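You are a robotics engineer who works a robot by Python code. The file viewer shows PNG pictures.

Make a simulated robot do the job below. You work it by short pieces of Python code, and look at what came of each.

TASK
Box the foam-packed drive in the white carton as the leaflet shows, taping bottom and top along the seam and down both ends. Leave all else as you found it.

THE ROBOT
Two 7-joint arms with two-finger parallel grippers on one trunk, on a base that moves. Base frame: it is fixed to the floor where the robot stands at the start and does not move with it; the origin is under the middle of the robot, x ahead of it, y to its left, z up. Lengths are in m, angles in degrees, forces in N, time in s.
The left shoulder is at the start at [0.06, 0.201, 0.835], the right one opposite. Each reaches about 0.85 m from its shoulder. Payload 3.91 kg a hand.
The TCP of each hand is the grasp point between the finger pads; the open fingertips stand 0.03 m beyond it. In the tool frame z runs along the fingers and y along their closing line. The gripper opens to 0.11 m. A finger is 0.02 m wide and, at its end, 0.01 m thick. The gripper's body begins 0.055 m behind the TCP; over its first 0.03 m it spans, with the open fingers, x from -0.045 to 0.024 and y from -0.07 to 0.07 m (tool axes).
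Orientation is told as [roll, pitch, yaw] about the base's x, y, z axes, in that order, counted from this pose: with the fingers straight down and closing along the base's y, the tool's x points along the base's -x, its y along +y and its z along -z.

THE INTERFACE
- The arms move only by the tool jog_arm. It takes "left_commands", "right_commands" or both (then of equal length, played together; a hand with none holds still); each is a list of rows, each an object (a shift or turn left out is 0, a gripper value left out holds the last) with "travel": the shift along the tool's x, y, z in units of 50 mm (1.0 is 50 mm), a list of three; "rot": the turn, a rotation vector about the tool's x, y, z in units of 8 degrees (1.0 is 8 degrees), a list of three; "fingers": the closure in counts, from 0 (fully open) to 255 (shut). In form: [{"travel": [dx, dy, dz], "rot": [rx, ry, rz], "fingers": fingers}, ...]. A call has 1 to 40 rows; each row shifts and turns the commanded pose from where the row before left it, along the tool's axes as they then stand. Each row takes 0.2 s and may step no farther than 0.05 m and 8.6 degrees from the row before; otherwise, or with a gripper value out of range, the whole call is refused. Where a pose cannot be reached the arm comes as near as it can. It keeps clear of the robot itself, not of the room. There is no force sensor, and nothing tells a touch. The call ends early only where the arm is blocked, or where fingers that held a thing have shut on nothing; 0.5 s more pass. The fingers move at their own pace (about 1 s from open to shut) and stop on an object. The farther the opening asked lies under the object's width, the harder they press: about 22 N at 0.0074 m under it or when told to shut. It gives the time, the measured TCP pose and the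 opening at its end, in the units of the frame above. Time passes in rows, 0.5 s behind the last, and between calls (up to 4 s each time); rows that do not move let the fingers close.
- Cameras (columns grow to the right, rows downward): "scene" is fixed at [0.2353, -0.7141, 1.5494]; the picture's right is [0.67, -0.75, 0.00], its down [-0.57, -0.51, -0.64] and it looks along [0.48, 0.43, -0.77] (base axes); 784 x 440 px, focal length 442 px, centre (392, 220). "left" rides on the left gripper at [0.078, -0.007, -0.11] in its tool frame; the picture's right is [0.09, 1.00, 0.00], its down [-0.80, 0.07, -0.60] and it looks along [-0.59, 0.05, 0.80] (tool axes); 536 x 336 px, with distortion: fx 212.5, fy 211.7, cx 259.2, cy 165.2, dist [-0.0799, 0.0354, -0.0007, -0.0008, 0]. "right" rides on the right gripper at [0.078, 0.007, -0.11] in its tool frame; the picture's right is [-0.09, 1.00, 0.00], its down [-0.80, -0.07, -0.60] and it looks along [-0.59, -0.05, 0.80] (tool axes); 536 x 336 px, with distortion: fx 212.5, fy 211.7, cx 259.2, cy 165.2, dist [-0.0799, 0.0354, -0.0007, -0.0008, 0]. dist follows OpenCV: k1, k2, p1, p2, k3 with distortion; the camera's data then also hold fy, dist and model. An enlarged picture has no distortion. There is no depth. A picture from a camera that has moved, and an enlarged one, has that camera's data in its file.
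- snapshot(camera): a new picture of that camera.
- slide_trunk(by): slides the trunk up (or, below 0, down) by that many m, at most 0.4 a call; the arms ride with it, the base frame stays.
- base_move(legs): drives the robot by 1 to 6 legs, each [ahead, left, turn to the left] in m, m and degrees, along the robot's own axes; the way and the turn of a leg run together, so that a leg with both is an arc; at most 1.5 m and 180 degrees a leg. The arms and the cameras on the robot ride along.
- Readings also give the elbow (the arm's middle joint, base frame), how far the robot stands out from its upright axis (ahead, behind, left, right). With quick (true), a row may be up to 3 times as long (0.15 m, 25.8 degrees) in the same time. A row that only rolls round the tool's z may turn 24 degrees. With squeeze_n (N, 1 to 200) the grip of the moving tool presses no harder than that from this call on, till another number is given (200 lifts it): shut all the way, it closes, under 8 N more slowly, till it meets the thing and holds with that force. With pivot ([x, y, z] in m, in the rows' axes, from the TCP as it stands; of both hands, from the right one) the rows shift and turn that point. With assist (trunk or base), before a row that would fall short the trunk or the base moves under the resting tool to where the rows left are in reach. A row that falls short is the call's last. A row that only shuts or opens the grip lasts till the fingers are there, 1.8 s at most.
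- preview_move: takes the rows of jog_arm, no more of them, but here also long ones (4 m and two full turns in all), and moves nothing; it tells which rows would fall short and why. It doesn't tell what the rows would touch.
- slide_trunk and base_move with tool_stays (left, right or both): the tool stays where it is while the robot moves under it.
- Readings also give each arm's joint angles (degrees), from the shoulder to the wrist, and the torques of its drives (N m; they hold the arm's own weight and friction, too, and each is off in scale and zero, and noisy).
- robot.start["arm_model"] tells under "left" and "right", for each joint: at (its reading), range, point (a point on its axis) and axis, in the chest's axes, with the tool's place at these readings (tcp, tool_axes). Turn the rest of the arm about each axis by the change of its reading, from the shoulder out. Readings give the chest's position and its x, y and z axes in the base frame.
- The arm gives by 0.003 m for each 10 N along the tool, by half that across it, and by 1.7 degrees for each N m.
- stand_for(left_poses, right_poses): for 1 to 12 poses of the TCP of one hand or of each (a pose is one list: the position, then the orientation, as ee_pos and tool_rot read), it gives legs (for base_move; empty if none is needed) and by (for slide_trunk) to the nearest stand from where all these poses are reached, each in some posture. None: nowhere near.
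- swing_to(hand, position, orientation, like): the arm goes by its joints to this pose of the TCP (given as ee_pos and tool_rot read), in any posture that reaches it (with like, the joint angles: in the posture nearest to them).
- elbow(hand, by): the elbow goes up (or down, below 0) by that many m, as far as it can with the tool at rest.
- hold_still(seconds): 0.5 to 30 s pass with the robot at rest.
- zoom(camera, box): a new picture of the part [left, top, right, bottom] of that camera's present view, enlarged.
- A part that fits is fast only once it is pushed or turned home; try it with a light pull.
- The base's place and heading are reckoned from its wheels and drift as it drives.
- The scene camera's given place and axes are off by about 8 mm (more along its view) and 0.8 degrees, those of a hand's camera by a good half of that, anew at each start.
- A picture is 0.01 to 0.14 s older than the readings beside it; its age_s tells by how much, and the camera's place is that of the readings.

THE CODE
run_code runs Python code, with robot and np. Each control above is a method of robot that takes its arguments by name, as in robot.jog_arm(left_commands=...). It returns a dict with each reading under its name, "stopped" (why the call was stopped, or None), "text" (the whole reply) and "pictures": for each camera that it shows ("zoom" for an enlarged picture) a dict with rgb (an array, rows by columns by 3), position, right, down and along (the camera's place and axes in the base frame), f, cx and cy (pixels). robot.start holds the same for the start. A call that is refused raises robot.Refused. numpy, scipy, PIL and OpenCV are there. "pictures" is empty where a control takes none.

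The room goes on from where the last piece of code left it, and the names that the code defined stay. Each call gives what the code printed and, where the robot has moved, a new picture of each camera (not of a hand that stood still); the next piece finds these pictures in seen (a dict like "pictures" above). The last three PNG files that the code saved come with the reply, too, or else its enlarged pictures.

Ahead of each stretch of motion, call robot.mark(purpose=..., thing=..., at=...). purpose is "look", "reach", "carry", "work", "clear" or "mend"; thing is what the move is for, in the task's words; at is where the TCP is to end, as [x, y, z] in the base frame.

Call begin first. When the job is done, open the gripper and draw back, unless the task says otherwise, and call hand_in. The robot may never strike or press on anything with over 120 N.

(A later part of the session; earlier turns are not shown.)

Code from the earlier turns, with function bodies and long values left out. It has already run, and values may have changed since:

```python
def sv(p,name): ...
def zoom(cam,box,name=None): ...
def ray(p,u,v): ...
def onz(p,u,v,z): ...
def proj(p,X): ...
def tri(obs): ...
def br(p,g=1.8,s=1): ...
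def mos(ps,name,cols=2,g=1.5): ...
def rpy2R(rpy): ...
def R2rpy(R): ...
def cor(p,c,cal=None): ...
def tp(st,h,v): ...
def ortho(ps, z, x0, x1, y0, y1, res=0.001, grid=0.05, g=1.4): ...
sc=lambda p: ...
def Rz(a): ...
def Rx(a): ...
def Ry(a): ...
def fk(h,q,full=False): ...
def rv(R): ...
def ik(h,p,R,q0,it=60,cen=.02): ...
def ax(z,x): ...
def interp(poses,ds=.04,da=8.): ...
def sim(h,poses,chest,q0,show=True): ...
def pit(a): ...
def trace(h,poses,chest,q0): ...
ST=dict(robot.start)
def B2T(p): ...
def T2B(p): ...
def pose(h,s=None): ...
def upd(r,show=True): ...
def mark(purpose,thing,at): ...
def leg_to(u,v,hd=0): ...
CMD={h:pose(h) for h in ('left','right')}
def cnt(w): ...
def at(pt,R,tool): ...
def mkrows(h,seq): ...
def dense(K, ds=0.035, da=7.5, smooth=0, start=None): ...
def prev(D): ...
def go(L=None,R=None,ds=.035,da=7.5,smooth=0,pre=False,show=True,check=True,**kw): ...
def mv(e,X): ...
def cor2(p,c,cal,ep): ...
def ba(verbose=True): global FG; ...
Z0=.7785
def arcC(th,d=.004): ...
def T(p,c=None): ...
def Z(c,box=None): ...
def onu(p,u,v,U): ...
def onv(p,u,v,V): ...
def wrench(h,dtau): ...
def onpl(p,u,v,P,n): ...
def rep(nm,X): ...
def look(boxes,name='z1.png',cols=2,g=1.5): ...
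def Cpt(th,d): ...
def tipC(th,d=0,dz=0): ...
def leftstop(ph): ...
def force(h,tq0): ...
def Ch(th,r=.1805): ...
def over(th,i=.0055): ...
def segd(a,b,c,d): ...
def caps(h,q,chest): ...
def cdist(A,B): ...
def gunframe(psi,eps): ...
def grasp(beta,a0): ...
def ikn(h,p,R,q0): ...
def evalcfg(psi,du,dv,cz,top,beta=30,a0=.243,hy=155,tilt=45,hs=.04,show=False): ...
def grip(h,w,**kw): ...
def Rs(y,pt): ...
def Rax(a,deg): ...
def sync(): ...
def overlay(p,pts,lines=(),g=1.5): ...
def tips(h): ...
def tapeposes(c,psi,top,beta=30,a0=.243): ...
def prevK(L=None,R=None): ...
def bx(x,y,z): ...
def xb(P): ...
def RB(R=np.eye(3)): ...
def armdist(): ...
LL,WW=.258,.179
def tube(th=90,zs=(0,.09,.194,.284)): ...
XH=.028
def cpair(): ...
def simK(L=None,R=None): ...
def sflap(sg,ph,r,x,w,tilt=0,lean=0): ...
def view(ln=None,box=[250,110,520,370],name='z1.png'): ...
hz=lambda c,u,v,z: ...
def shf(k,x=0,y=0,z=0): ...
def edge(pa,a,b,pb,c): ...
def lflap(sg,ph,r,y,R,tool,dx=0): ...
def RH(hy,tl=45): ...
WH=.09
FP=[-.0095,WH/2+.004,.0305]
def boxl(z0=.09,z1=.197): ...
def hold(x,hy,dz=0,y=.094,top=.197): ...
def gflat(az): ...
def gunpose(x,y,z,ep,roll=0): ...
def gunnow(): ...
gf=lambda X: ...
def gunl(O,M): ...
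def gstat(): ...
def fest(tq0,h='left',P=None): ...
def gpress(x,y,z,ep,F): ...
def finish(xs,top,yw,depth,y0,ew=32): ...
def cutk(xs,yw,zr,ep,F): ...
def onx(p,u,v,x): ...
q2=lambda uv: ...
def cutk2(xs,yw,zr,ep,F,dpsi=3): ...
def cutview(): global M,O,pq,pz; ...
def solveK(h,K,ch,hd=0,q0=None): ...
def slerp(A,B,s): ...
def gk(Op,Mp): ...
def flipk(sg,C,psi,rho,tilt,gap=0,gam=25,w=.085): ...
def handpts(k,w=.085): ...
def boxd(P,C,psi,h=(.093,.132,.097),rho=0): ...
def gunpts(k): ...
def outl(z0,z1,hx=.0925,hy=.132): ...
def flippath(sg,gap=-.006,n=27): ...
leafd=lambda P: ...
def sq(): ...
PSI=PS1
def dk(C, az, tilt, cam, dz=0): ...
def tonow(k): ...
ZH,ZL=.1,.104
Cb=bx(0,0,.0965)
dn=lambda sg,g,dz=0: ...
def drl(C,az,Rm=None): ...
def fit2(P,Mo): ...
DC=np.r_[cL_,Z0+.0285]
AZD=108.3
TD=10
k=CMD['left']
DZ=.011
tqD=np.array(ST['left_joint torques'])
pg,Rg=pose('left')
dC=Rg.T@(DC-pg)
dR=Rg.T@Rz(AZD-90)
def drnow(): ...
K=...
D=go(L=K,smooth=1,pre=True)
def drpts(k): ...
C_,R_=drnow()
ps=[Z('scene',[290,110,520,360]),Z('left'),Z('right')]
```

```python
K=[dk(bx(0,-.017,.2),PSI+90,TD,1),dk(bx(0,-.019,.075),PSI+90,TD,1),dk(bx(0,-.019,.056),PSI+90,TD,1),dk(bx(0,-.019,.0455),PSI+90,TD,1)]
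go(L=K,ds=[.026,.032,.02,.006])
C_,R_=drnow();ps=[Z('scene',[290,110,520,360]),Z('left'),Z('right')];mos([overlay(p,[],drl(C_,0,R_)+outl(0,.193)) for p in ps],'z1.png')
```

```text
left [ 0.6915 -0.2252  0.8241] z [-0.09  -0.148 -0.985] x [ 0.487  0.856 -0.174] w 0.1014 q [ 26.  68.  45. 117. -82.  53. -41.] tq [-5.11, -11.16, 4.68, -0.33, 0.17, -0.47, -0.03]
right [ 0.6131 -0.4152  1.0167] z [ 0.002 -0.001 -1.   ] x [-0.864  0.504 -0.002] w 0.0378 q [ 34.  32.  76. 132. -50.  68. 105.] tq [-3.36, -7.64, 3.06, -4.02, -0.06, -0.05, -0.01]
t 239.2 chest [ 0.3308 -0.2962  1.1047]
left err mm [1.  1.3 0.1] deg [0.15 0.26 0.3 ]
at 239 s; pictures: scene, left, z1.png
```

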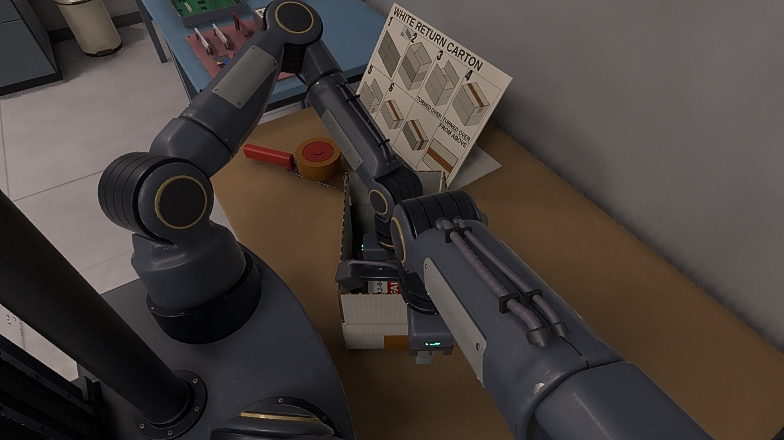

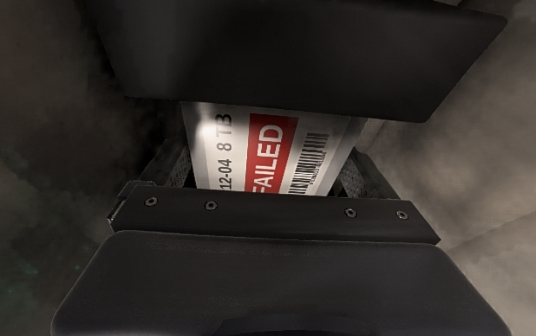

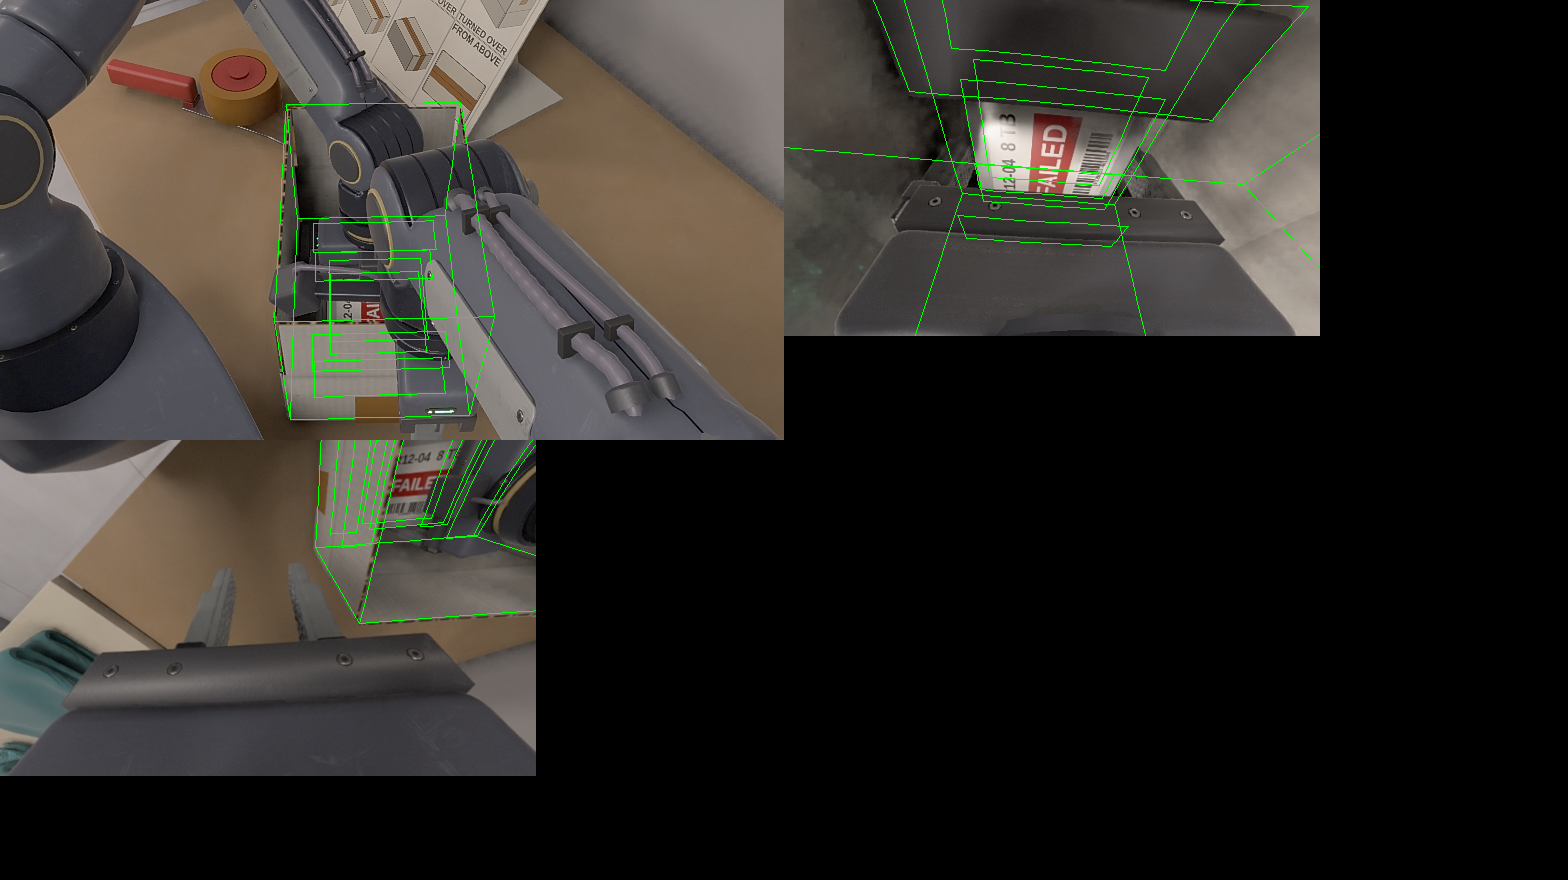

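```python
TC=np.array([[x,y,.0305] for x in (-.0095,.0095) for y in (-.0105,.0105)])
def touch(P,n,R,T=TC):
    c=T.mean(0);return np.array(P)-R@c-((T-c)@R.T@n).min()*n,R
def sfl(ph,r,x,tilt,gap=0):
    t=np.radians(ph);n=np.array([0,np.cos(t),np.sin(t)]);P=np.array([x,LL/2-r*np.sin(t),ZH+r*np.cos(t)])+(.003+gap)*n
    return touch(bx(*P),Rz(PSI)@n,RB(Rx(-tilt)))
def dens(k,w):
    P=handpts(k,w);return np.concatenate([np.linspace(P[i],P[j],6) for b in (0,8,16) for i in range(b,b+8) for j in range(i+1,b+8)]+[P[24:]])
def slabd(P,c,h): return boxd(P,bx(*c),PSI,np.array(h))
XL=-.018
k0=CMD['left'];k1=dk(bx(0,-.019,.13),PSI+90,TD,1);k2=dk(bx(0,.0,.228),PSI+98,TD+3,1);k4=sfl(0,.068,XL,32,.014);k3_=(shf(k4,0,.004,.046)[0],slerp(k2[1],k4[1],.92))
KL=[k1+(.11,),k2+(.05,),(shf(k2,-.008,.075,.018)[0],slerp(k2[1],k4[1],.45),.002),k3_,k4]
kr=sflap(-1,0,.07,XH,.038)
KR=[None,None,shf(kr,0,-.06,.04),shf(kr,0,-.017,.038),shf(kr,0,-.014,0)]
AN=(0,10,22,35,48,60,72,83,92)
KL2=[sfl(a,.068-.004*a/92,XL,32+23*a/92) for a in AN];KR2=[sflap(-1,a,.07-.002*a/92,XH,min(.038,.038)) for a in AN]
D=go(L=KL+KL2,R=KR+KR2,pre=True,da=8.3);simK(KL+KL2,KR+KR2)
print(np.round([slabd(dens(k,k[2] or .002),(-.091,0,.1),(.002,.132,.094)) for k in D['left']],3))
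print(np.round([slabd(dens(k,k[2] or .002),(0,.1305,.1),(.092,.002,.091)) for k in D['left']],3))
print(np.round([slabd(dens(k,.038),(-.091,0,.1),(.002,.132,.094)) for k in D['right']],3))
```

```text
27 rows / 1 : every row is in reach
dist [0.106 0.103 0.105 0.105 0.115 0.126 0.137 0.146 0.157 0.17  0.183 0.198 0.192 0.165 0.145 0.122 0.099 0.082 0.072 0.067 0.065 0.067] {'left': array([ 51.,  65.,  52.,  93., -22.,  72., -20.]), 'right': array([ -0.,  65.,  48., 106., -70.,  66., 118.])}
[0.019 0.019 0.019 0.025 0.051 0.052 0.073 0.07  0.069 0.068 0.068 0.066 0.065 0.064 0.064 0.066 0.062 0.062 0.061 0.061 0.061 0.059 0.051 0.046 0.036 0.028
 0.023]
[ 0.02   0.025  0.031  0.049  0.076  0.106  0.103  0.091  0.079  0.066  0.053  0.036  0.021  0.016  0.022  0.032  0.013  0.011 -0.001 -0.    -0.001 -0.001
  0.002  0.007  0.004  0.003  0.002]
[0.121 0.121 0.121 0.121 0.121 0.121 0.117 0.114 0.111 0.11  0.109 0.108 0.108 0.108 0.108 0.108 0.107 0.103 0.103 0.102 0.099 0.092 0.082 0.07  0.058 0.045
 0.035]
at 239 s; pictures: scene
```

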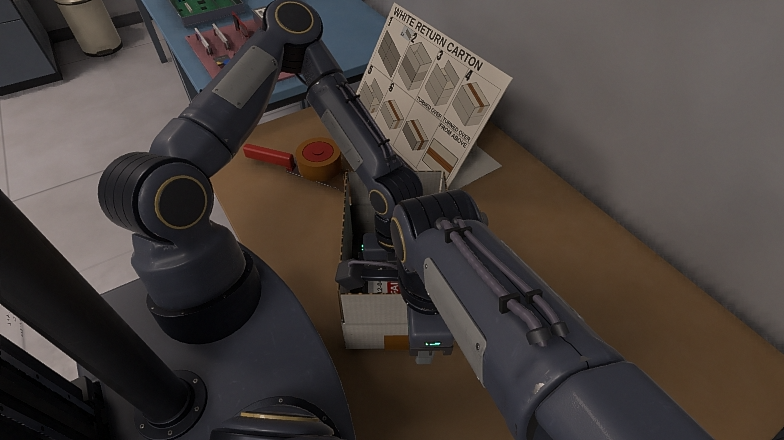

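```python
mark('clear','foam-packed drive',k2[0]);grip('left',.11)
D=dense({'left':KL,'right':KR},.035,8.3,1)
go(L=D['left'][:6],R=D['right'][:6],ds=.05,da=8.5,show=False);cIn=Z('left')
mark('reach','short flaps of the white carton',KL[-1][0]);go(L=D['left'][6:],R=D['right'][6:],ds=.05,da=8.5)
ps=[Z('scene',[290,110,520,360]),Z('left'),Z('right'),cIn];mos([overlay(p,[],outl(.1,.19)) for p in ps],'z1.png')
```

```text
left width 0.1102
left err mm [-2.6  1.6  0.2] deg [ 0.28  0.11 -0.11]
right err mm [-0.4 -0.2  0.5] deg [ 0.08 -0.05 -0.01]
left [ 0.7697 -0.0526  0.9714] z [-0.271 -0.457 -0.847] x [-0.865  0.502  0.005] w 0.0 q [ 49.  47.  53.  91. -29.  76. -16.] tq [-4.65, -14.08, 4.7, -3.89, 0.59, 0.21, -0.18]
right [ 0.6594 -0.3331  0.982 ] z [ 0.001 -0.002 -1.   ] x [-0.864  0.504 -0.002] w 0.0378 q [ 11.  48.  60. 120. -61.  69. 116.] tq [-4.25, -10.51, 4.55, -3.26, 0.03, 0.0, -0.04]
t 245.5 chest [ 0.3311 -0.2954  1.1052]
left err mm [-0.3  0.2 -1. ] deg [ 0.06  0.31 -0.15]
right err mm [-1.4  0.9  2. ] deg [-0.14 -0.04 -0.25]
at 246 s; pictures: scene, right, left, z1.png
```

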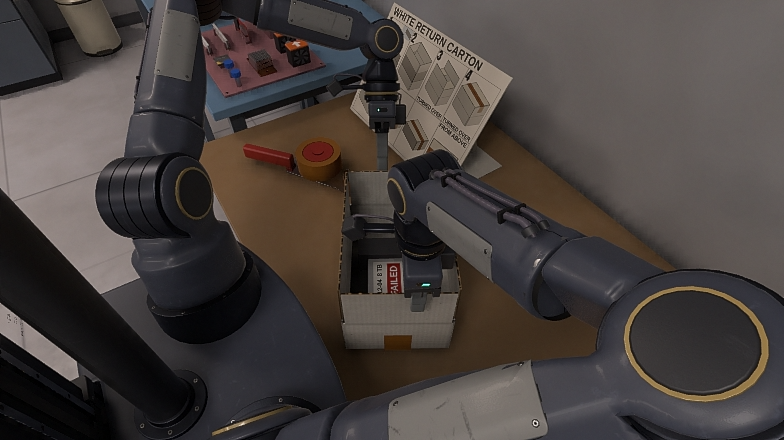

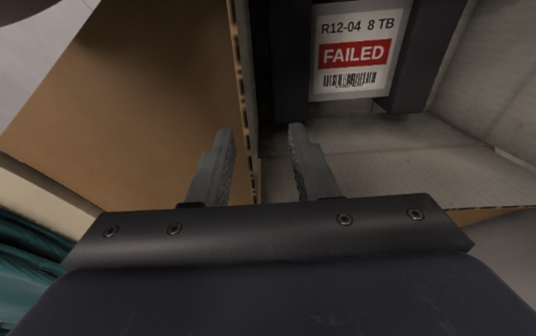

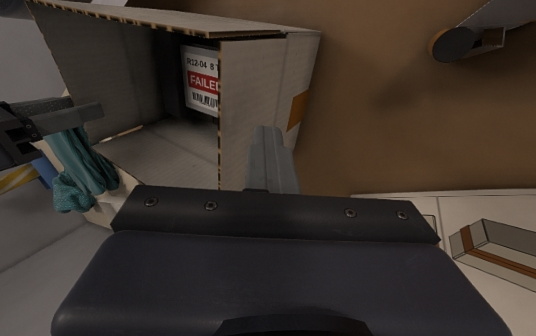

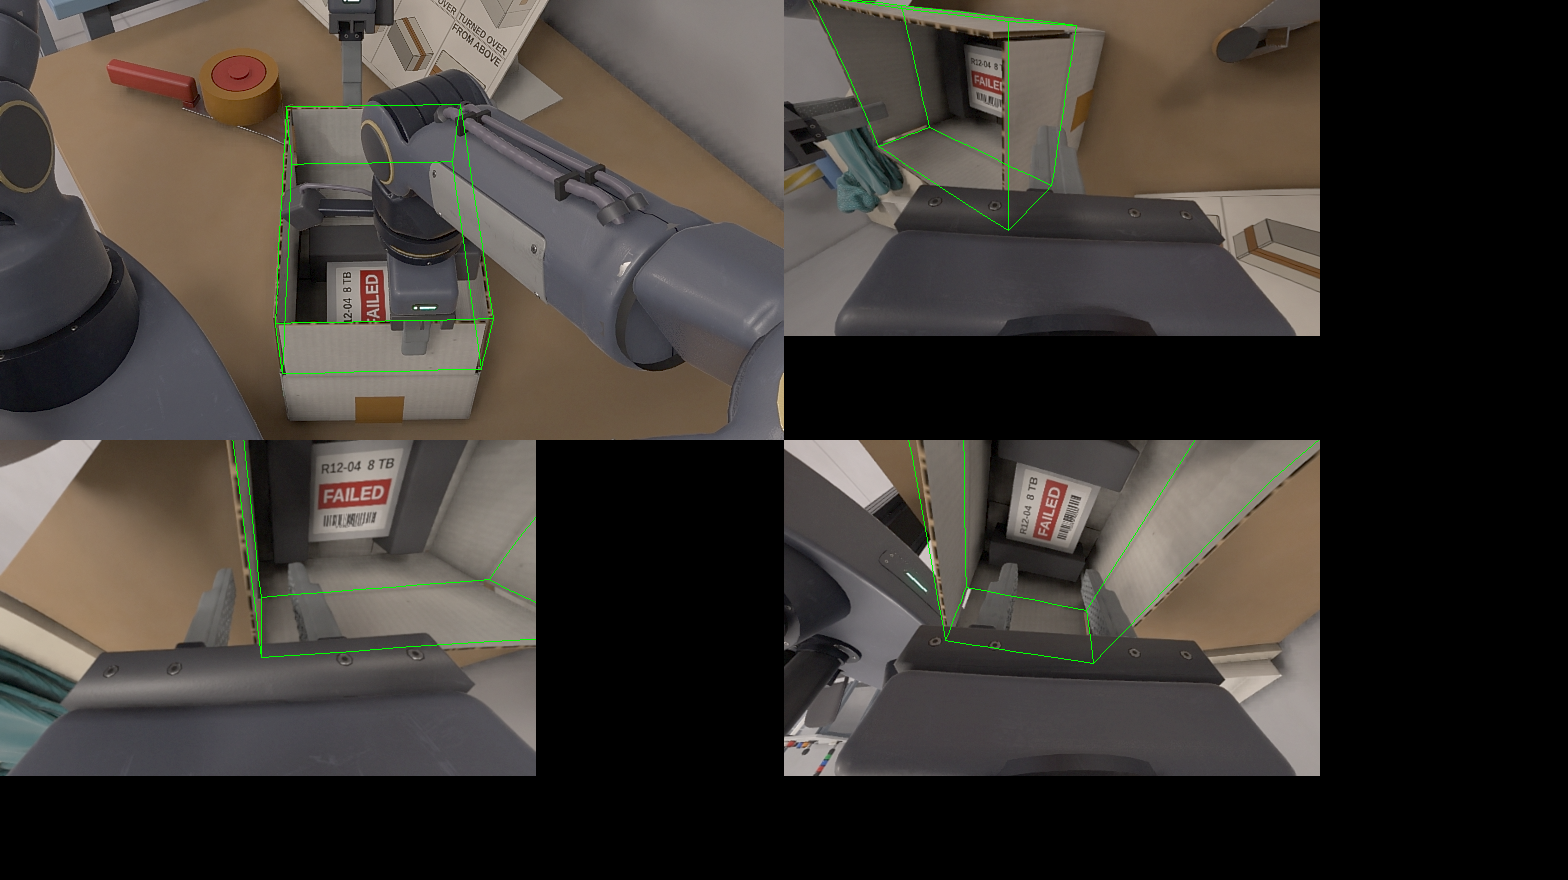

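```python
BC=bx(0,-.003,0)
pp=look([('left',[180,10,310,80]),('scene',[335,162,365,192]),('scene',[328,280,358,330]),('left',[0,0,110,160])],g=2)
```

```text
at 246 s; pictures: z1.png
```

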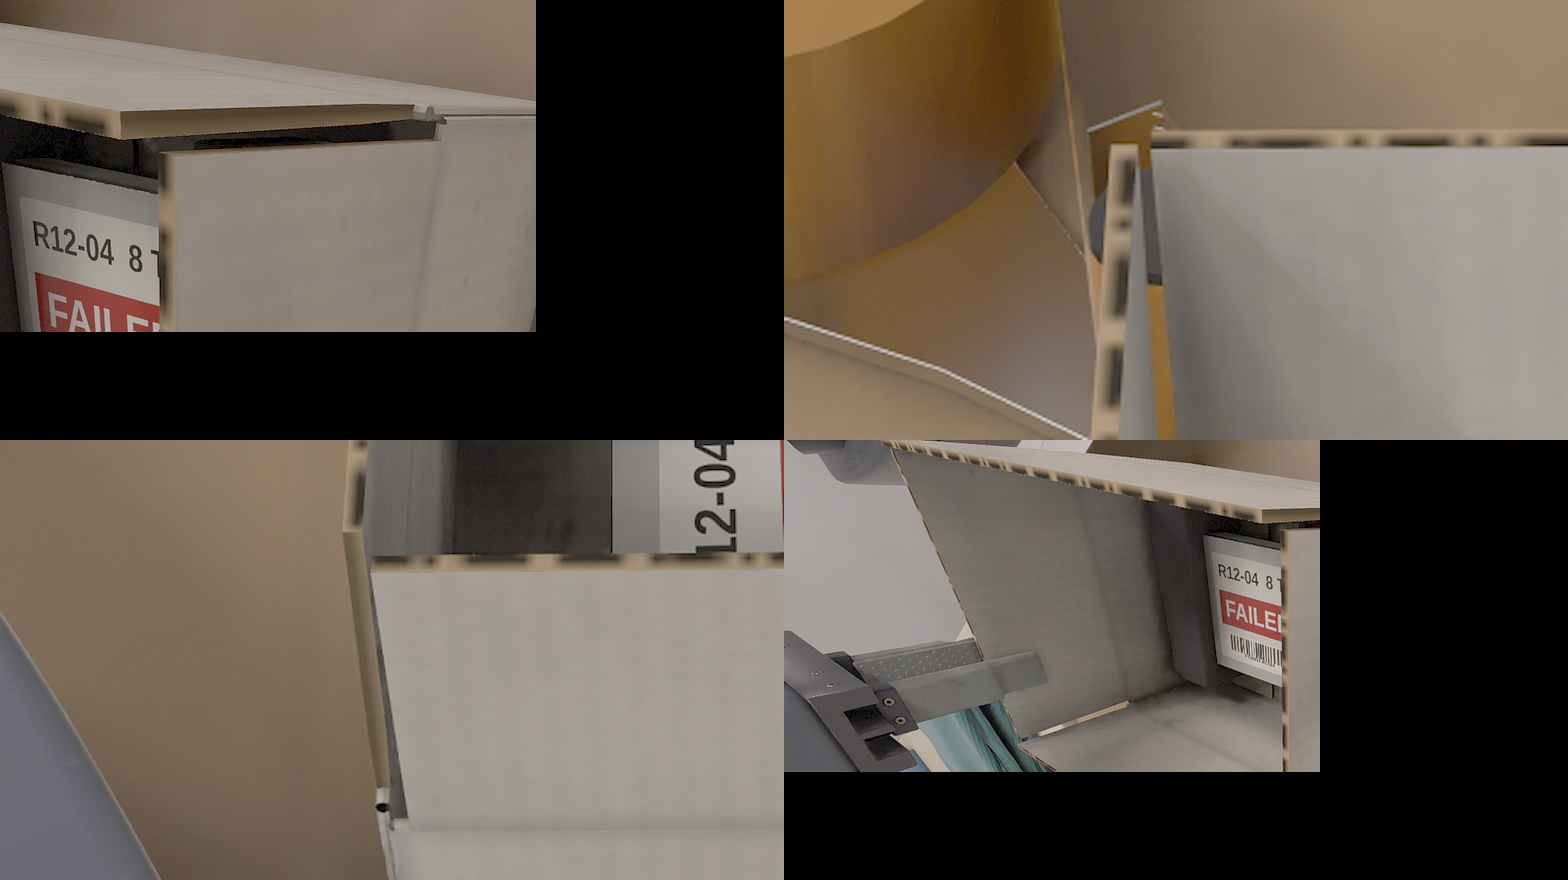

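```python
AN=(0,9,20,33,46,59,71,82,90,94)
KL2=[sfl(a,.068-.004*a/92,XL,32+23*a/92) for a in AN];KR2=[sflap(-1,min(a,92),.07-.002*a/92,XH,.038) for a in AN]
mark('work','short flaps of the white carton',KL2[-1][0]);go(L=KL2,R=KR2,ds=.03)
ps=[Z('scene',[290,110,520,360]),Z('left'),Z('right')];mos([overlay(p,[],outl(.0,.1)) for p in ps],'z1.png');print(cpair())
```

```text
left [ 0.7294 -0.1255  0.9058] z [-0.412 -0.715 -0.565] x [-0.866  0.499 -0.   ] w 0.0 q [ 52.  64.  52.  94. -22.  72. -20.] tq [-4.23, -12.4, 4.3, -0.42, 0.57, 0.16, -0.23]
right [ 0.7017 -0.2617  0.9133] z [ 0.002 -0.003 -1.   ] x [-0.864  0.504 -0.003] w 0.0378 q [ -1.  64.  48. 106. -70.  66. 119.] tq [-5.39, -11.23, 4.63, -1.63, 0.27, -0.31, 0.06]
t 247.9 chest [ 0.3313 -0.295   1.1057]
left err mm [1.7 0.5 2.5] deg [-0.09  0.05  0.05]
right err mm [-0.1  1.2  2.4] deg [-0.19 -0.12 -0.25]
[(np.float64(0.069), 3, 3), (np.float64(0.082), 5, 3), (np.float64(0.094), 2, 3)]
at 248 s; pictures: scene, right, left, z1.png
```

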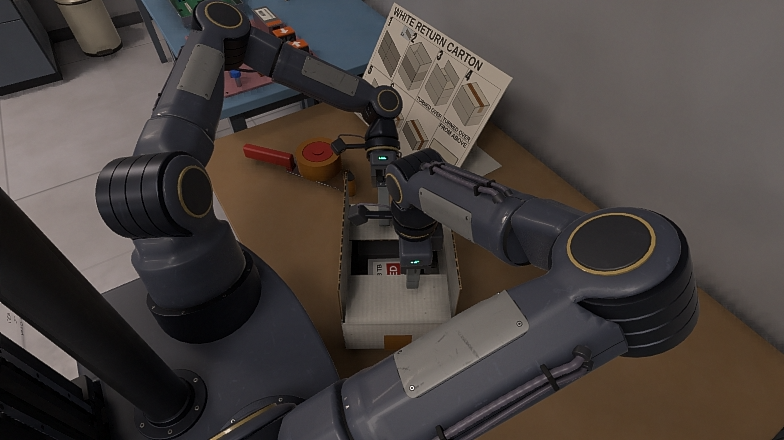

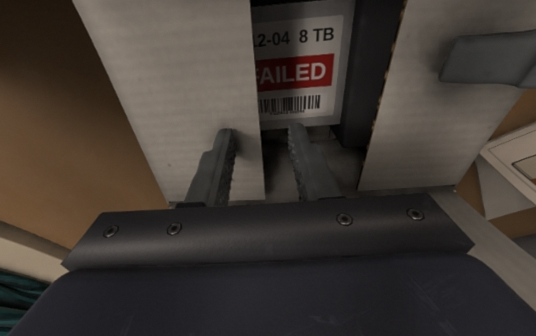

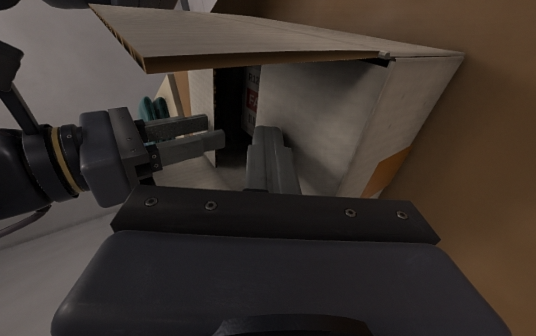

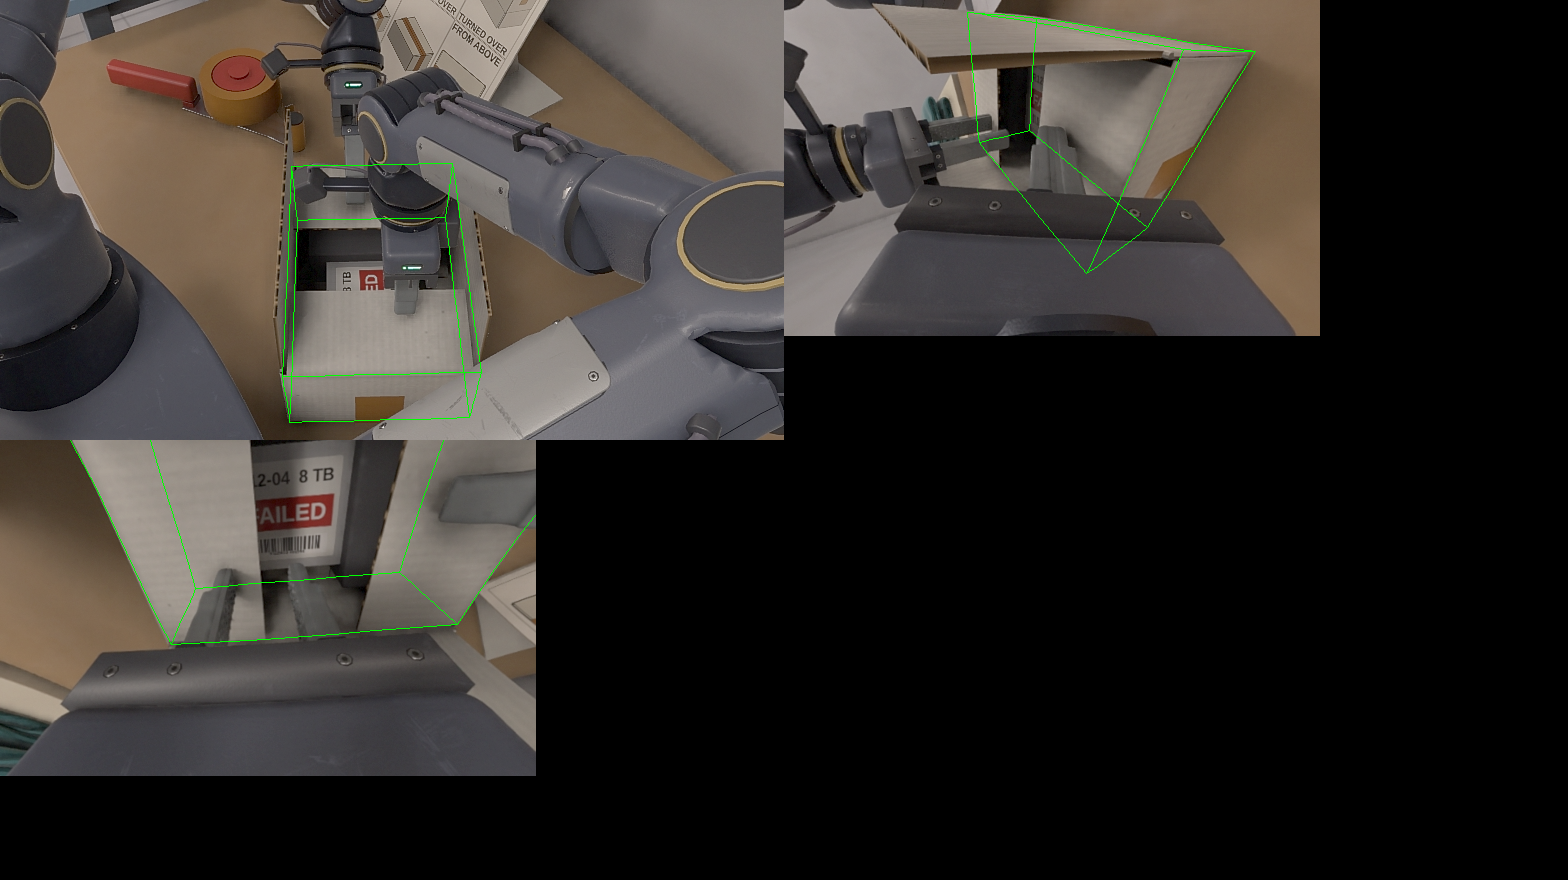

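```python
e1=edge(ps[2],(405,0),(359,188),ps[1],(259,70));e2=edge(ps[2],(405,0),(359,188),ps[1],(256,120));tz=[xb(t)[2] for t in tips('right')];print(e1,e2,tz,[xb(t) for t in tips('left')])
need=max(e1[2],e2[2])+.005-min(tz);print(need)
assert need<.008
KR=[sflap(-1,a,.068,XH,w)+(g,) for a,w,g in ((91,.038,.05),(90,.039,.062),(90,.048,.074),(90,.06,.086),(90,.072,.098),(90,.084,.11),(90,.096,.11),(91,.108,.11),(96,.11,.11))]
KL=[shf(CMD['left'],0,0,-max(need,0)*.75)]+[None]*8
go(L=KL if need>.001 else None,R=KR,ds=.03,squeeze_n=200)
ps=[Z('scene',[290,110,520,360]),Z('left'),Z('right')];mos([overlay(p,[],outl(.0,.1)) for p in ps],'z1.png');print(cpair())
```

```text
[-0.0629  0.0393  0.1028] [-0.0219  0.0399  0.1017] [np.float64(0.10336813289704538), np.float64(0.1032986692512815), np.float64(0.10330181052015608), np.float64(0.1032323468743922)] [array([-0.0073,  0.0643,  0.1103]), array([-0.0073,  0.0654,  0.1087]), array([-0.0263,  0.0643,  0.1103]), array([-0.0263,  0.0654,  0.1087])]
0.004522186982452325
left [ 0.7299 -0.125   0.9015] z [-0.41  -0.719 -0.562] x [-0.868  0.496 -0.002] w 0.0 q [ 52.  65.  52.  94. -22.  72. -20.] tq [-4.49, -13.01, 4.73, -0.77, 0.59, 0.29, -0.19]
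right [ 0.7199 -0.233   0.9083] z [-0.005 -0.009 -1.   ] x [-0.865  0.502  0.   ] w 0.1101 q [ -5.  68.  48.  98. -70.  68. 116.] tq [-5.95, -12.61, 5.31, -3.31, -0.38, -0.8, -0.08]
t 250.1 chest [ 0.331  -0.2952  1.1057]
left err mm [2.3 1.  1.6] deg [-0.31  0.06  0.25]
right err mm [ 0.1 -1.2  1.6] deg [-0.52  0.3  -0.15]
[(np.float64(0.036), 3, 3), (np.float64(0.06), 2, 3), (np.float64(0.062), 5, 3)]
at 250 s; pictures: scene, right, left, z1.png
```

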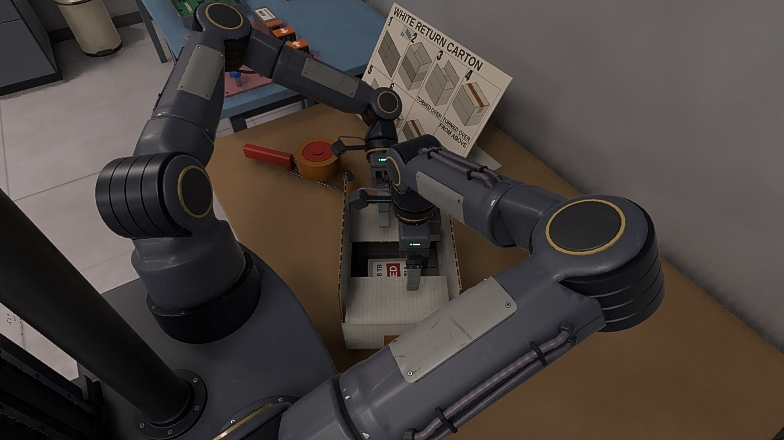

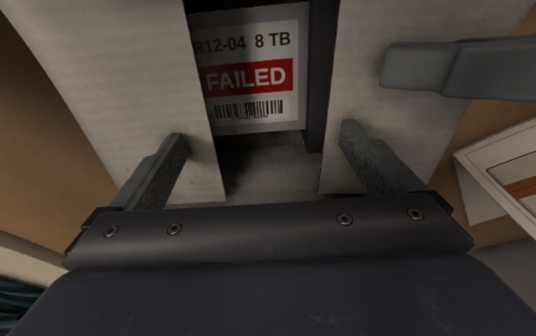

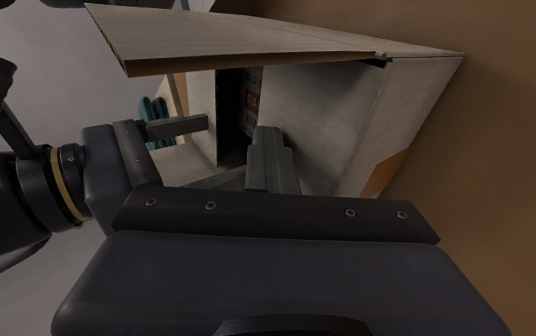

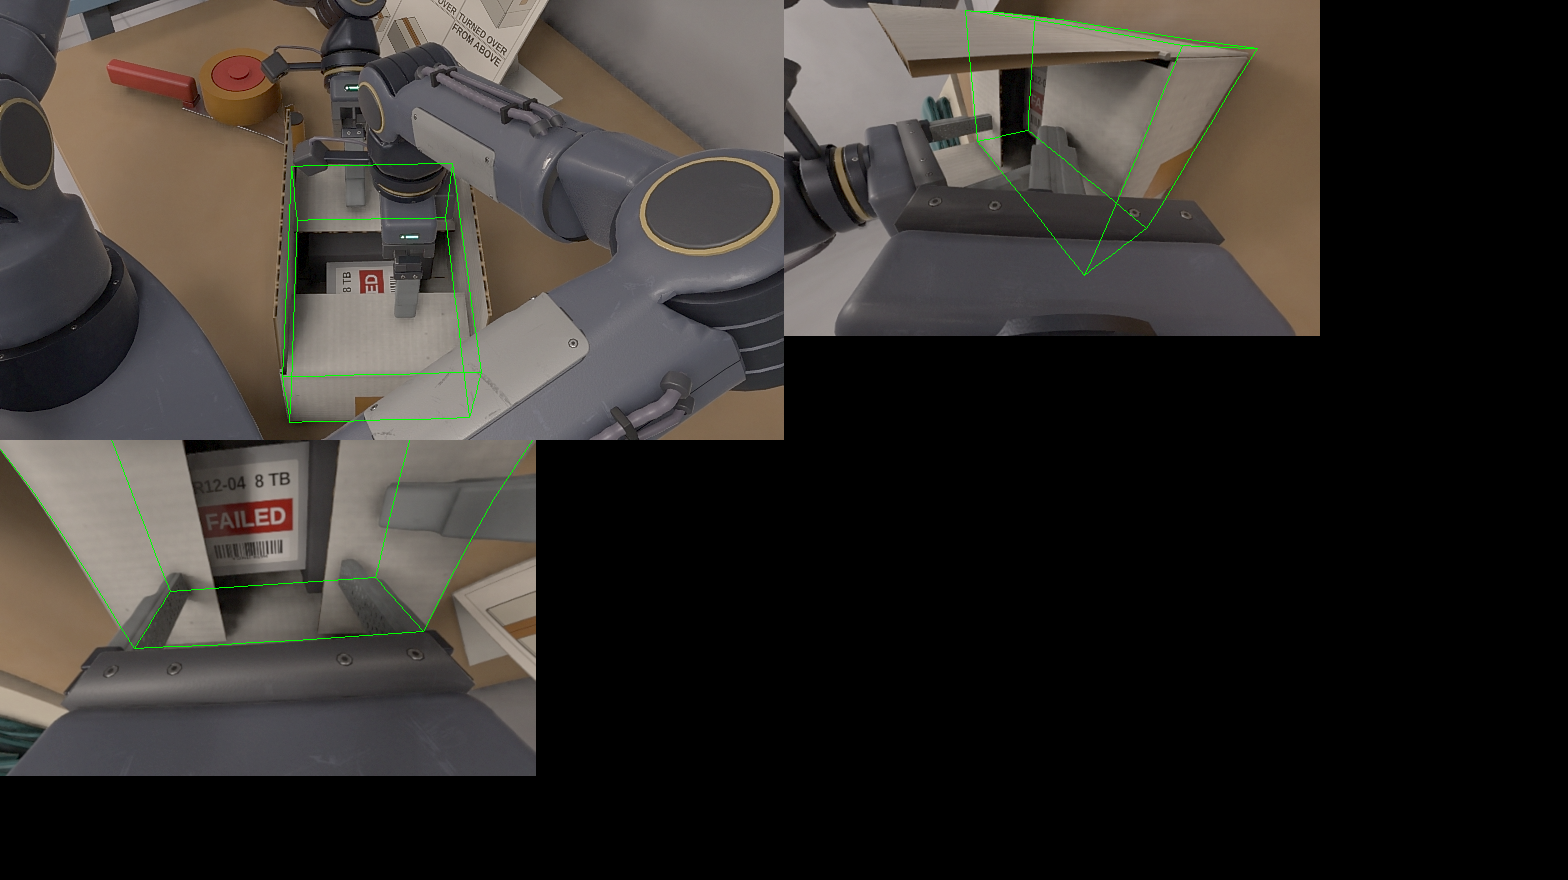

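```python
RN=Rz(PSI-35)@pit(35)@Rz(180)
def lfl(sg,ph,r,y,R,T=TC,gap=0):
    t=np.radians(ph);n=np.array([sg*np.cos(t),0,np.sin(t)]);P=np.array([sg*(WW/2-r*np.sin(t)),y,ZL+r*np.cos(t)])+(.003+gap)*n
    return touch(bx(*P),Rz(PSI)@n,R,T)
R0_=CMD['left'][1];tc=[0,0,.0305]
KL=[at(bx(-.022,.105,.135),R0_,tc),at(bx(-.055,.15,.16),slerp(R0_,RN,.3),tc),at(bx(-.105,.152,.175),slerp(R0_,RN,.65),tc),at(bx(-.122,.115,.18),slerp(R0_,RN,.88),tc),lfl(-1,0,.075,.082,RN,gap=.014)]
K2=[lfl(-1,a,.075-.018*(a/90)**2,.08,RN) for a in (2,12,24,37,50,62,74,84,91)]
D=go(L=KL,pre=True,smooth=1,da=8.3);go(L=KL+K2,pre=True);simK(KL+K2)
cl=np.round([slabd(dens(k,.002),(-.09,0,.1),(.003,.132,.094)) for k in D['left']],3);print(cl);assert cl.min()>.008
mark('reach','near long flap of the white carton',KL[-1][0]);go(L=KL,smooth=1,da=8.3,show=False);c0=Z('scene',[290,110,520,360])
mark('work','near long flap of the white carton',K2[-1][0]);go(L=K2[:7],ds=.025)
ps=[Z('scene',[290,110,520,360]),Z('left'),Z('right'),c0];mos([overlay(p,[],outl(.0,.1)) for p in ps],'z1.png');print(cpair())
```

```text
19 rows / 1 : every row is in reach
30 rows / 1 : every row is in reach
dist [0.049 0.062 0.069 0.078 0.089 0.1   0.107 0.114 0.123 0.133 0.129 0.123 0.115 0.1   0.087 0.077 0.071 0.065 0.055 0.051 0.052 0.058 0.066 0.072] {'left': array([ 68.,  44.,  40., 128.,  33.,  20.,  44.]), 'right': array([ -5.,  68.,  48.,  98., -70.,  68., 116.])}
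[0.044 0.049 0.046 0.038 0.031 0.025 0.021 0.017 0.012 0.011 0.011 0.013 0.014 0.011 0.009 0.012 0.014 0.013 0.011]
left err mm [ 1.1  0.6 -0.2] deg [ 0.07  0.09 -0.03]
left [ 0.7012 -0.1051  0.931 ] z [ 0.348 -0.744 -0.571] x [ 0.24  -0.518  0.821] w 0.0 q [ 69.  39.  42. 129.  35.  23.  44.] tq [-1.07, -9.7, 0.62, -0.78, -0.27, -0.24, -0.19]
right [ 0.7206 -0.2309  0.9093] z [ 0.001 -0.005 -1.   ] x [-0.863  0.505 -0.003] w 0.1098 q [ -5.  68.  48.  98. -70.  68. 117.] tq [-5.45, -12.03, 4.69, -2.31, -0.21, -0.53, -0.06]
t 256.4 chest [ 0.3308 -0.2971  1.1052]
left err mm [ 1.1 -0.5  3.2] deg [-0.13 -0.19  0.01]
[(np.float64(0.059), 5, 3), (np.float64(0.078), 5, 2), (np.float64(0.08), 3, 4)]
at 256 s; pictures: scene, left, z1.png
```

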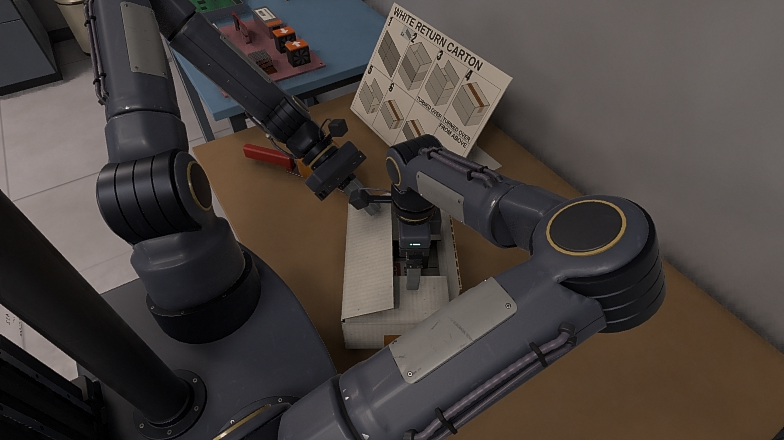

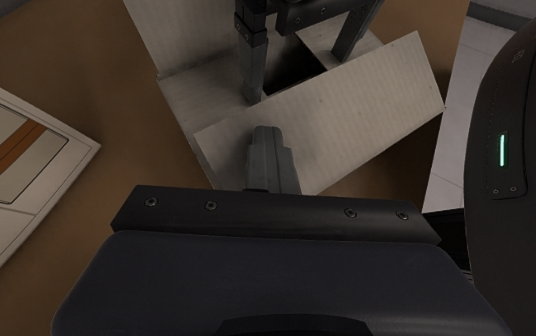

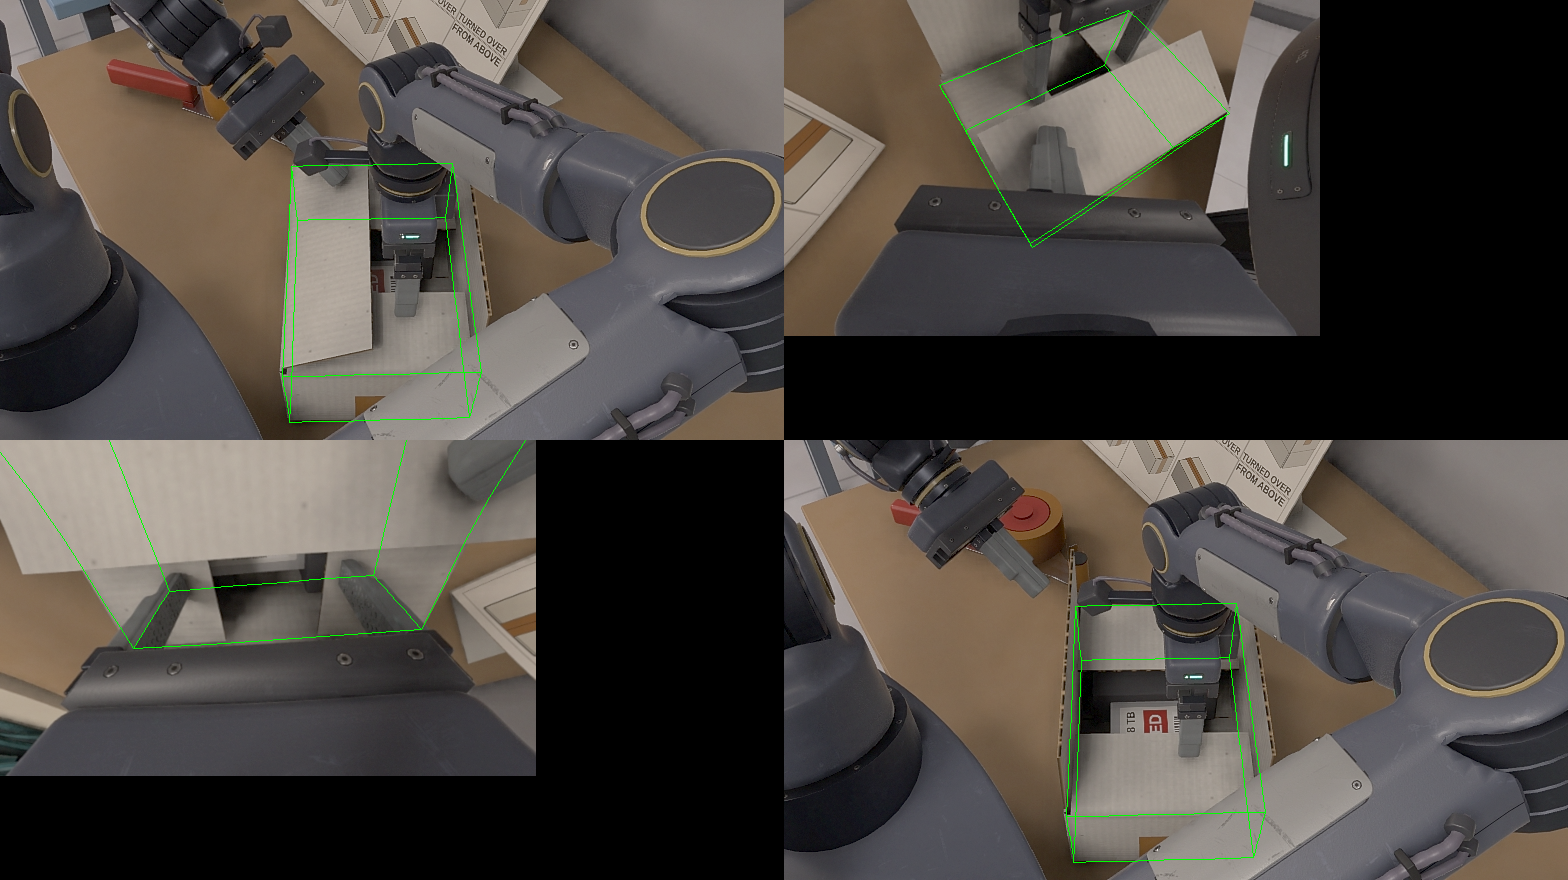

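```python
TW=np.array([[x,y,.0305] for x in (-.0095,.0095) for y in (-.049,.049)])
kl=[lfl(-1,a,.0575,.08,RN) for a in (85,94)]
RF=RH(179,40)
KR=[shf(CMD['right'],0,0,.07),at(bx(.062,.062,.218),RH(179,77),FP)+(WH,),at(bx(.122,.09,.214),RH(179,52),FP),lfl(1,0,.075,.046,RF,TW,.016)]
K2=[lfl(1,a,.075-.019*(a/90)**2,.046,RF,TW) for a in (2,12,24,37,50,62,74,84,92)]
D=go(L=kl+[None]*11,R=[None,None]+KR+K2[:7],pre=True);simK(kl+[None]*13,[None,None]+KR+K2)
D=dense({'right':KR},.035,7.5,1);cl=np.round([slabd(dens(k,.1),(.091,0,.1),(.003,.132,.094)) for k in D['right']],3);print(cl);assert cl.min()>.007
go(L=kl,ds=.014,show=False)
mark('reach','far long flap of the white carton',KR[-1][0]);go(R=KR,smooth=1,show=False);c0=Z('scene',[290,110,520,360])
mark('work','far long flap of the white carton',K2[-1][0]);go(R=K2[:7],ds=.025)
ps=[Z('scene',[290,110,520,360]),Z('left'),Z('right'),c0];mos([overlay(p,[],outl(.0,.1)) for p in ps],'z1.png');print(cpair(),[xb(t) for t in tips('left')])
```

```text
19 rows / 1 : every row is in reach
dist [0.069 0.075 0.083 0.086 0.109 0.133 0.142 0.154 0.168 0.15  0.133 0.121 0.104 0.087 0.074 0.065 0.06  0.058 0.059] {'left': array([ 67.,  44.,  39., 127.,  34.,  20.,  43.]), 'right': array([  6.,  90.,  61.,  60., -38.,  88.,  80.])}
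[0.028 0.046 0.037 0.029 0.024 0.02  0.022 0.024 0.016 0.013]
left err mm [-0.1 -1.8  4.7] deg [-0.32 -0.02 -0.11]
right err mm [-1.1  1.7  1.6] deg [-0.    0.   -0.15]
left [ 0.7007 -0.1066  0.9116] z [ 0.342 -0.745 -0.572] x [ 0.243 -0.518  0.82 ] w 0.0 q [ 68.  44.  40. 127.  34.  20.  42.] tq [-2.35, -11.15, 2.18, -0.92, 0.13, 0.12, -0.17]
right [ 0.7672 -0.2002  0.932 ] z [-0.662  0.397 -0.636] x [-0.546  0.326  0.772] w 0.0896 q [  6.  89.  63.  61. -38.  89.  82.] tq [-4.43, -13.96, 3.01, -1.28, -0.88, -0.25, -0.07]
t 261.5 chest [ 0.3304 -0.296   1.1086]
right err mm [-2.2  0.6  4.5] deg [0.31 0.4  0.07]
[(np.float64(0.059), 5, 5), (np.float64(0.125), 2, 5), (np.float64(0.126), 3, 5)] [array([-0.0339,  0.0819,  0.1073]), array([-0.0351,  0.0803,  0.1073]), array([-0.025 ,  0.0757,  0.1229]), array([-0.0261,  0.0741,  0.1229])]
at 262 s; pictures: scene, right, left, z1.png
```

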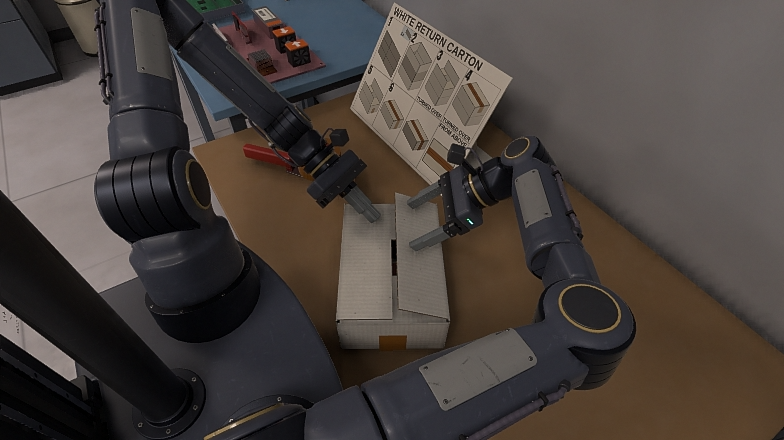

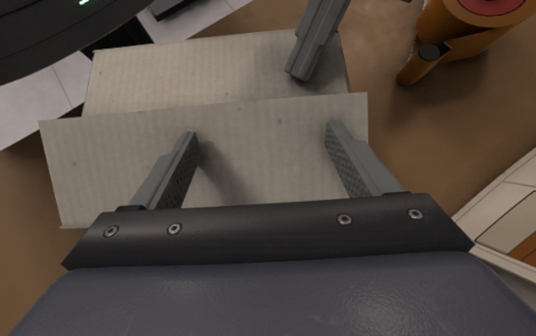

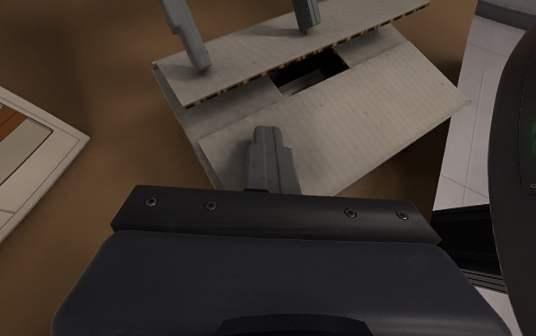

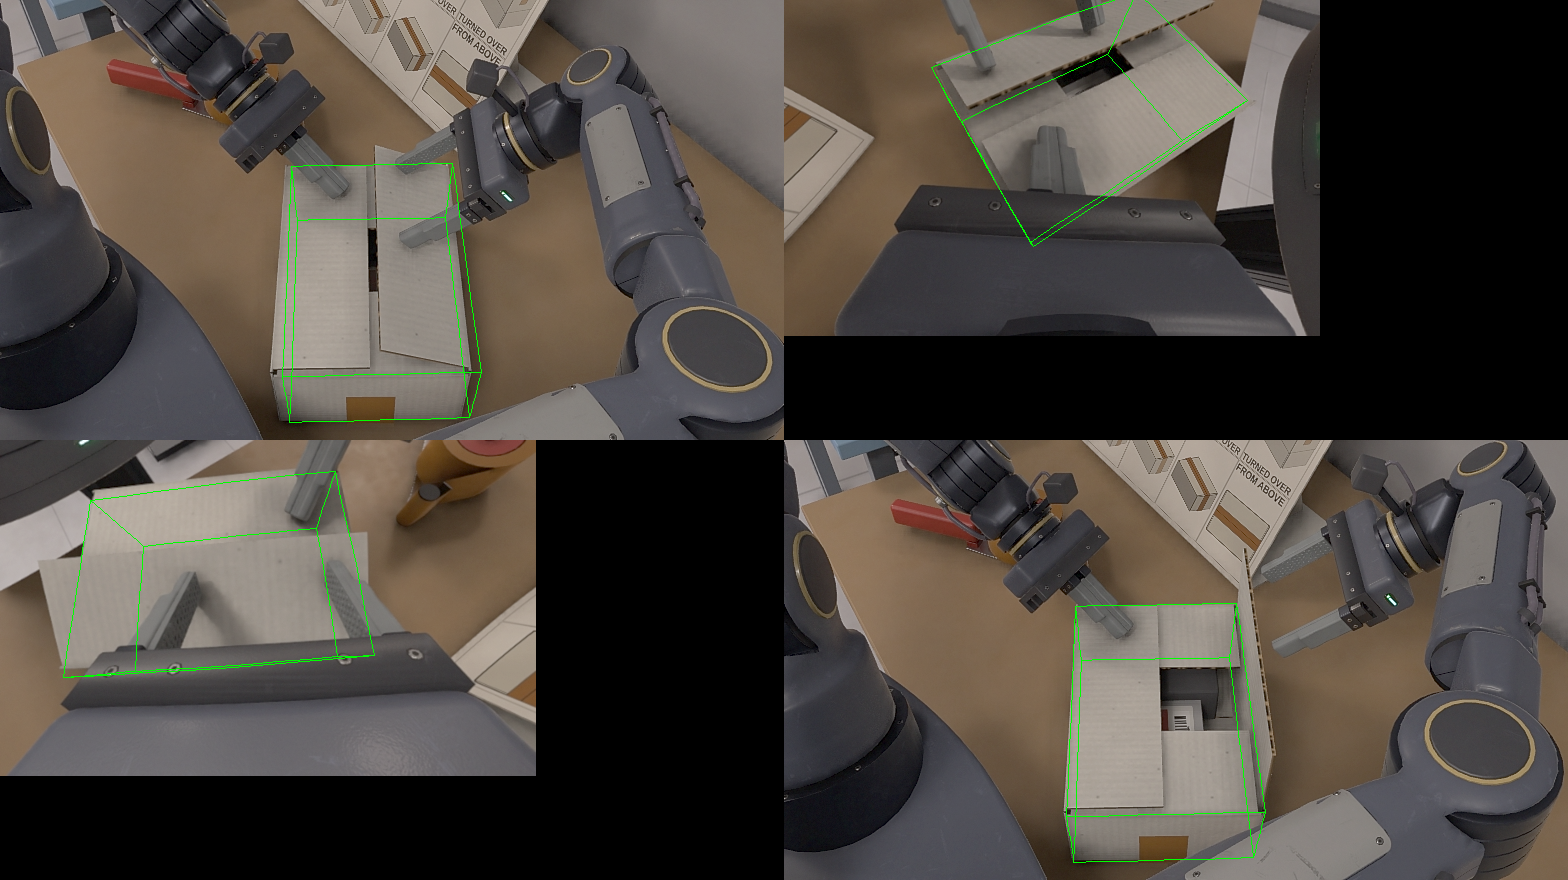

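```python
p=ps[0];Q=[onz(p,*uv,Z0+.105) for uv in ((271,370),(470,368),(286,166),(370,368),(367,166))];print([xb(q) for q in Q])
c,a,e=fit2(Q,[(-.0925,-.128),(.0925,-.128),(-.0925,.128),(-.001,-.127),(-.001,.127)]);print(xb(np.r_[c,Z0]),a-90,e.T)
BC=bx(xb(np.r_[c,Z0])[0],0,0);PSI=a-90;RF=RH(179,40)
KR=[lfl(1,a,r_,.046,RF,TW) for a,r_ in ((84,.051),(94,.053))];KL=[shf(CMD['left'],-.003),shf(CMD['left'],-.006)]
go(L=KL,R=KR,ds=.014)
ps=[Z('scene',[310,180,480,360]),Z('left'),Z('right')];mos([overlay(p,[],outl(.0,.104)) for p in ps],'z1.png');print(cpair(),[xb(t) for t in tips('left')[:1]+tips('right')[:2]])
```

```text
[array([-0.1031, -0.1273,  0.105 ]), array([ 0.0815, -0.1301,  0.105 ]), array([-0.0987,  0.128 ,  0.105 ]), array([-0.0115, -0.1277,  0.105 ]), array([-0.0066,  0.1259,  0.105 ])]
[-0.0083 -0.001   0.    ] -31.007491650789873 [[-0.0001 -0.0004 -0.0001  0.0001  0.0005]
 [ 0.      0.0005 -0.0007  0.0003 -0.0001]]
left [ 0.697  -0.1019  0.9098] z [ 0.345 -0.744 -0.572] x [ 0.243 -0.518  0.82 ] w 0.0 q [ 69.  44.  40. 128.  34.  21.  41.] tq [-1.86, -11.25, 2.03, -0.96, 0.05, -0.07, -0.21]
right [ 0.7668 -0.1992  0.9131] z [-0.652  0.41  -0.637] x [-0.54   0.339  0.771] w 0.0896 q [  7.  90.  62.  62. -38.  86.  82.] tq [-5.92, -14.55, 3.79, -0.08, -0.14, -0.08, -0.03]
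t 262.3 chest [ 0.3309 -0.2961  1.1085]
left err mm [ 1.3 -0.   2.4] deg [-0.14  0.06 -0.01]
right err mm [1.2 0.7 4. ] deg [ 0.21  0.34 -0.14]
[(np.float64(0.059), 5, 5), (np.float64(0.126), 5, 3), (np.float64(0.129), 5, 2)] [array([-0.0325,  0.0836,  0.1055]), array([0.0408, 0.0014, 0.1072]), array([0.0427, 0.093 , 0.1072])]
at 262 s; pictures: scene, right, left, z1.png
```

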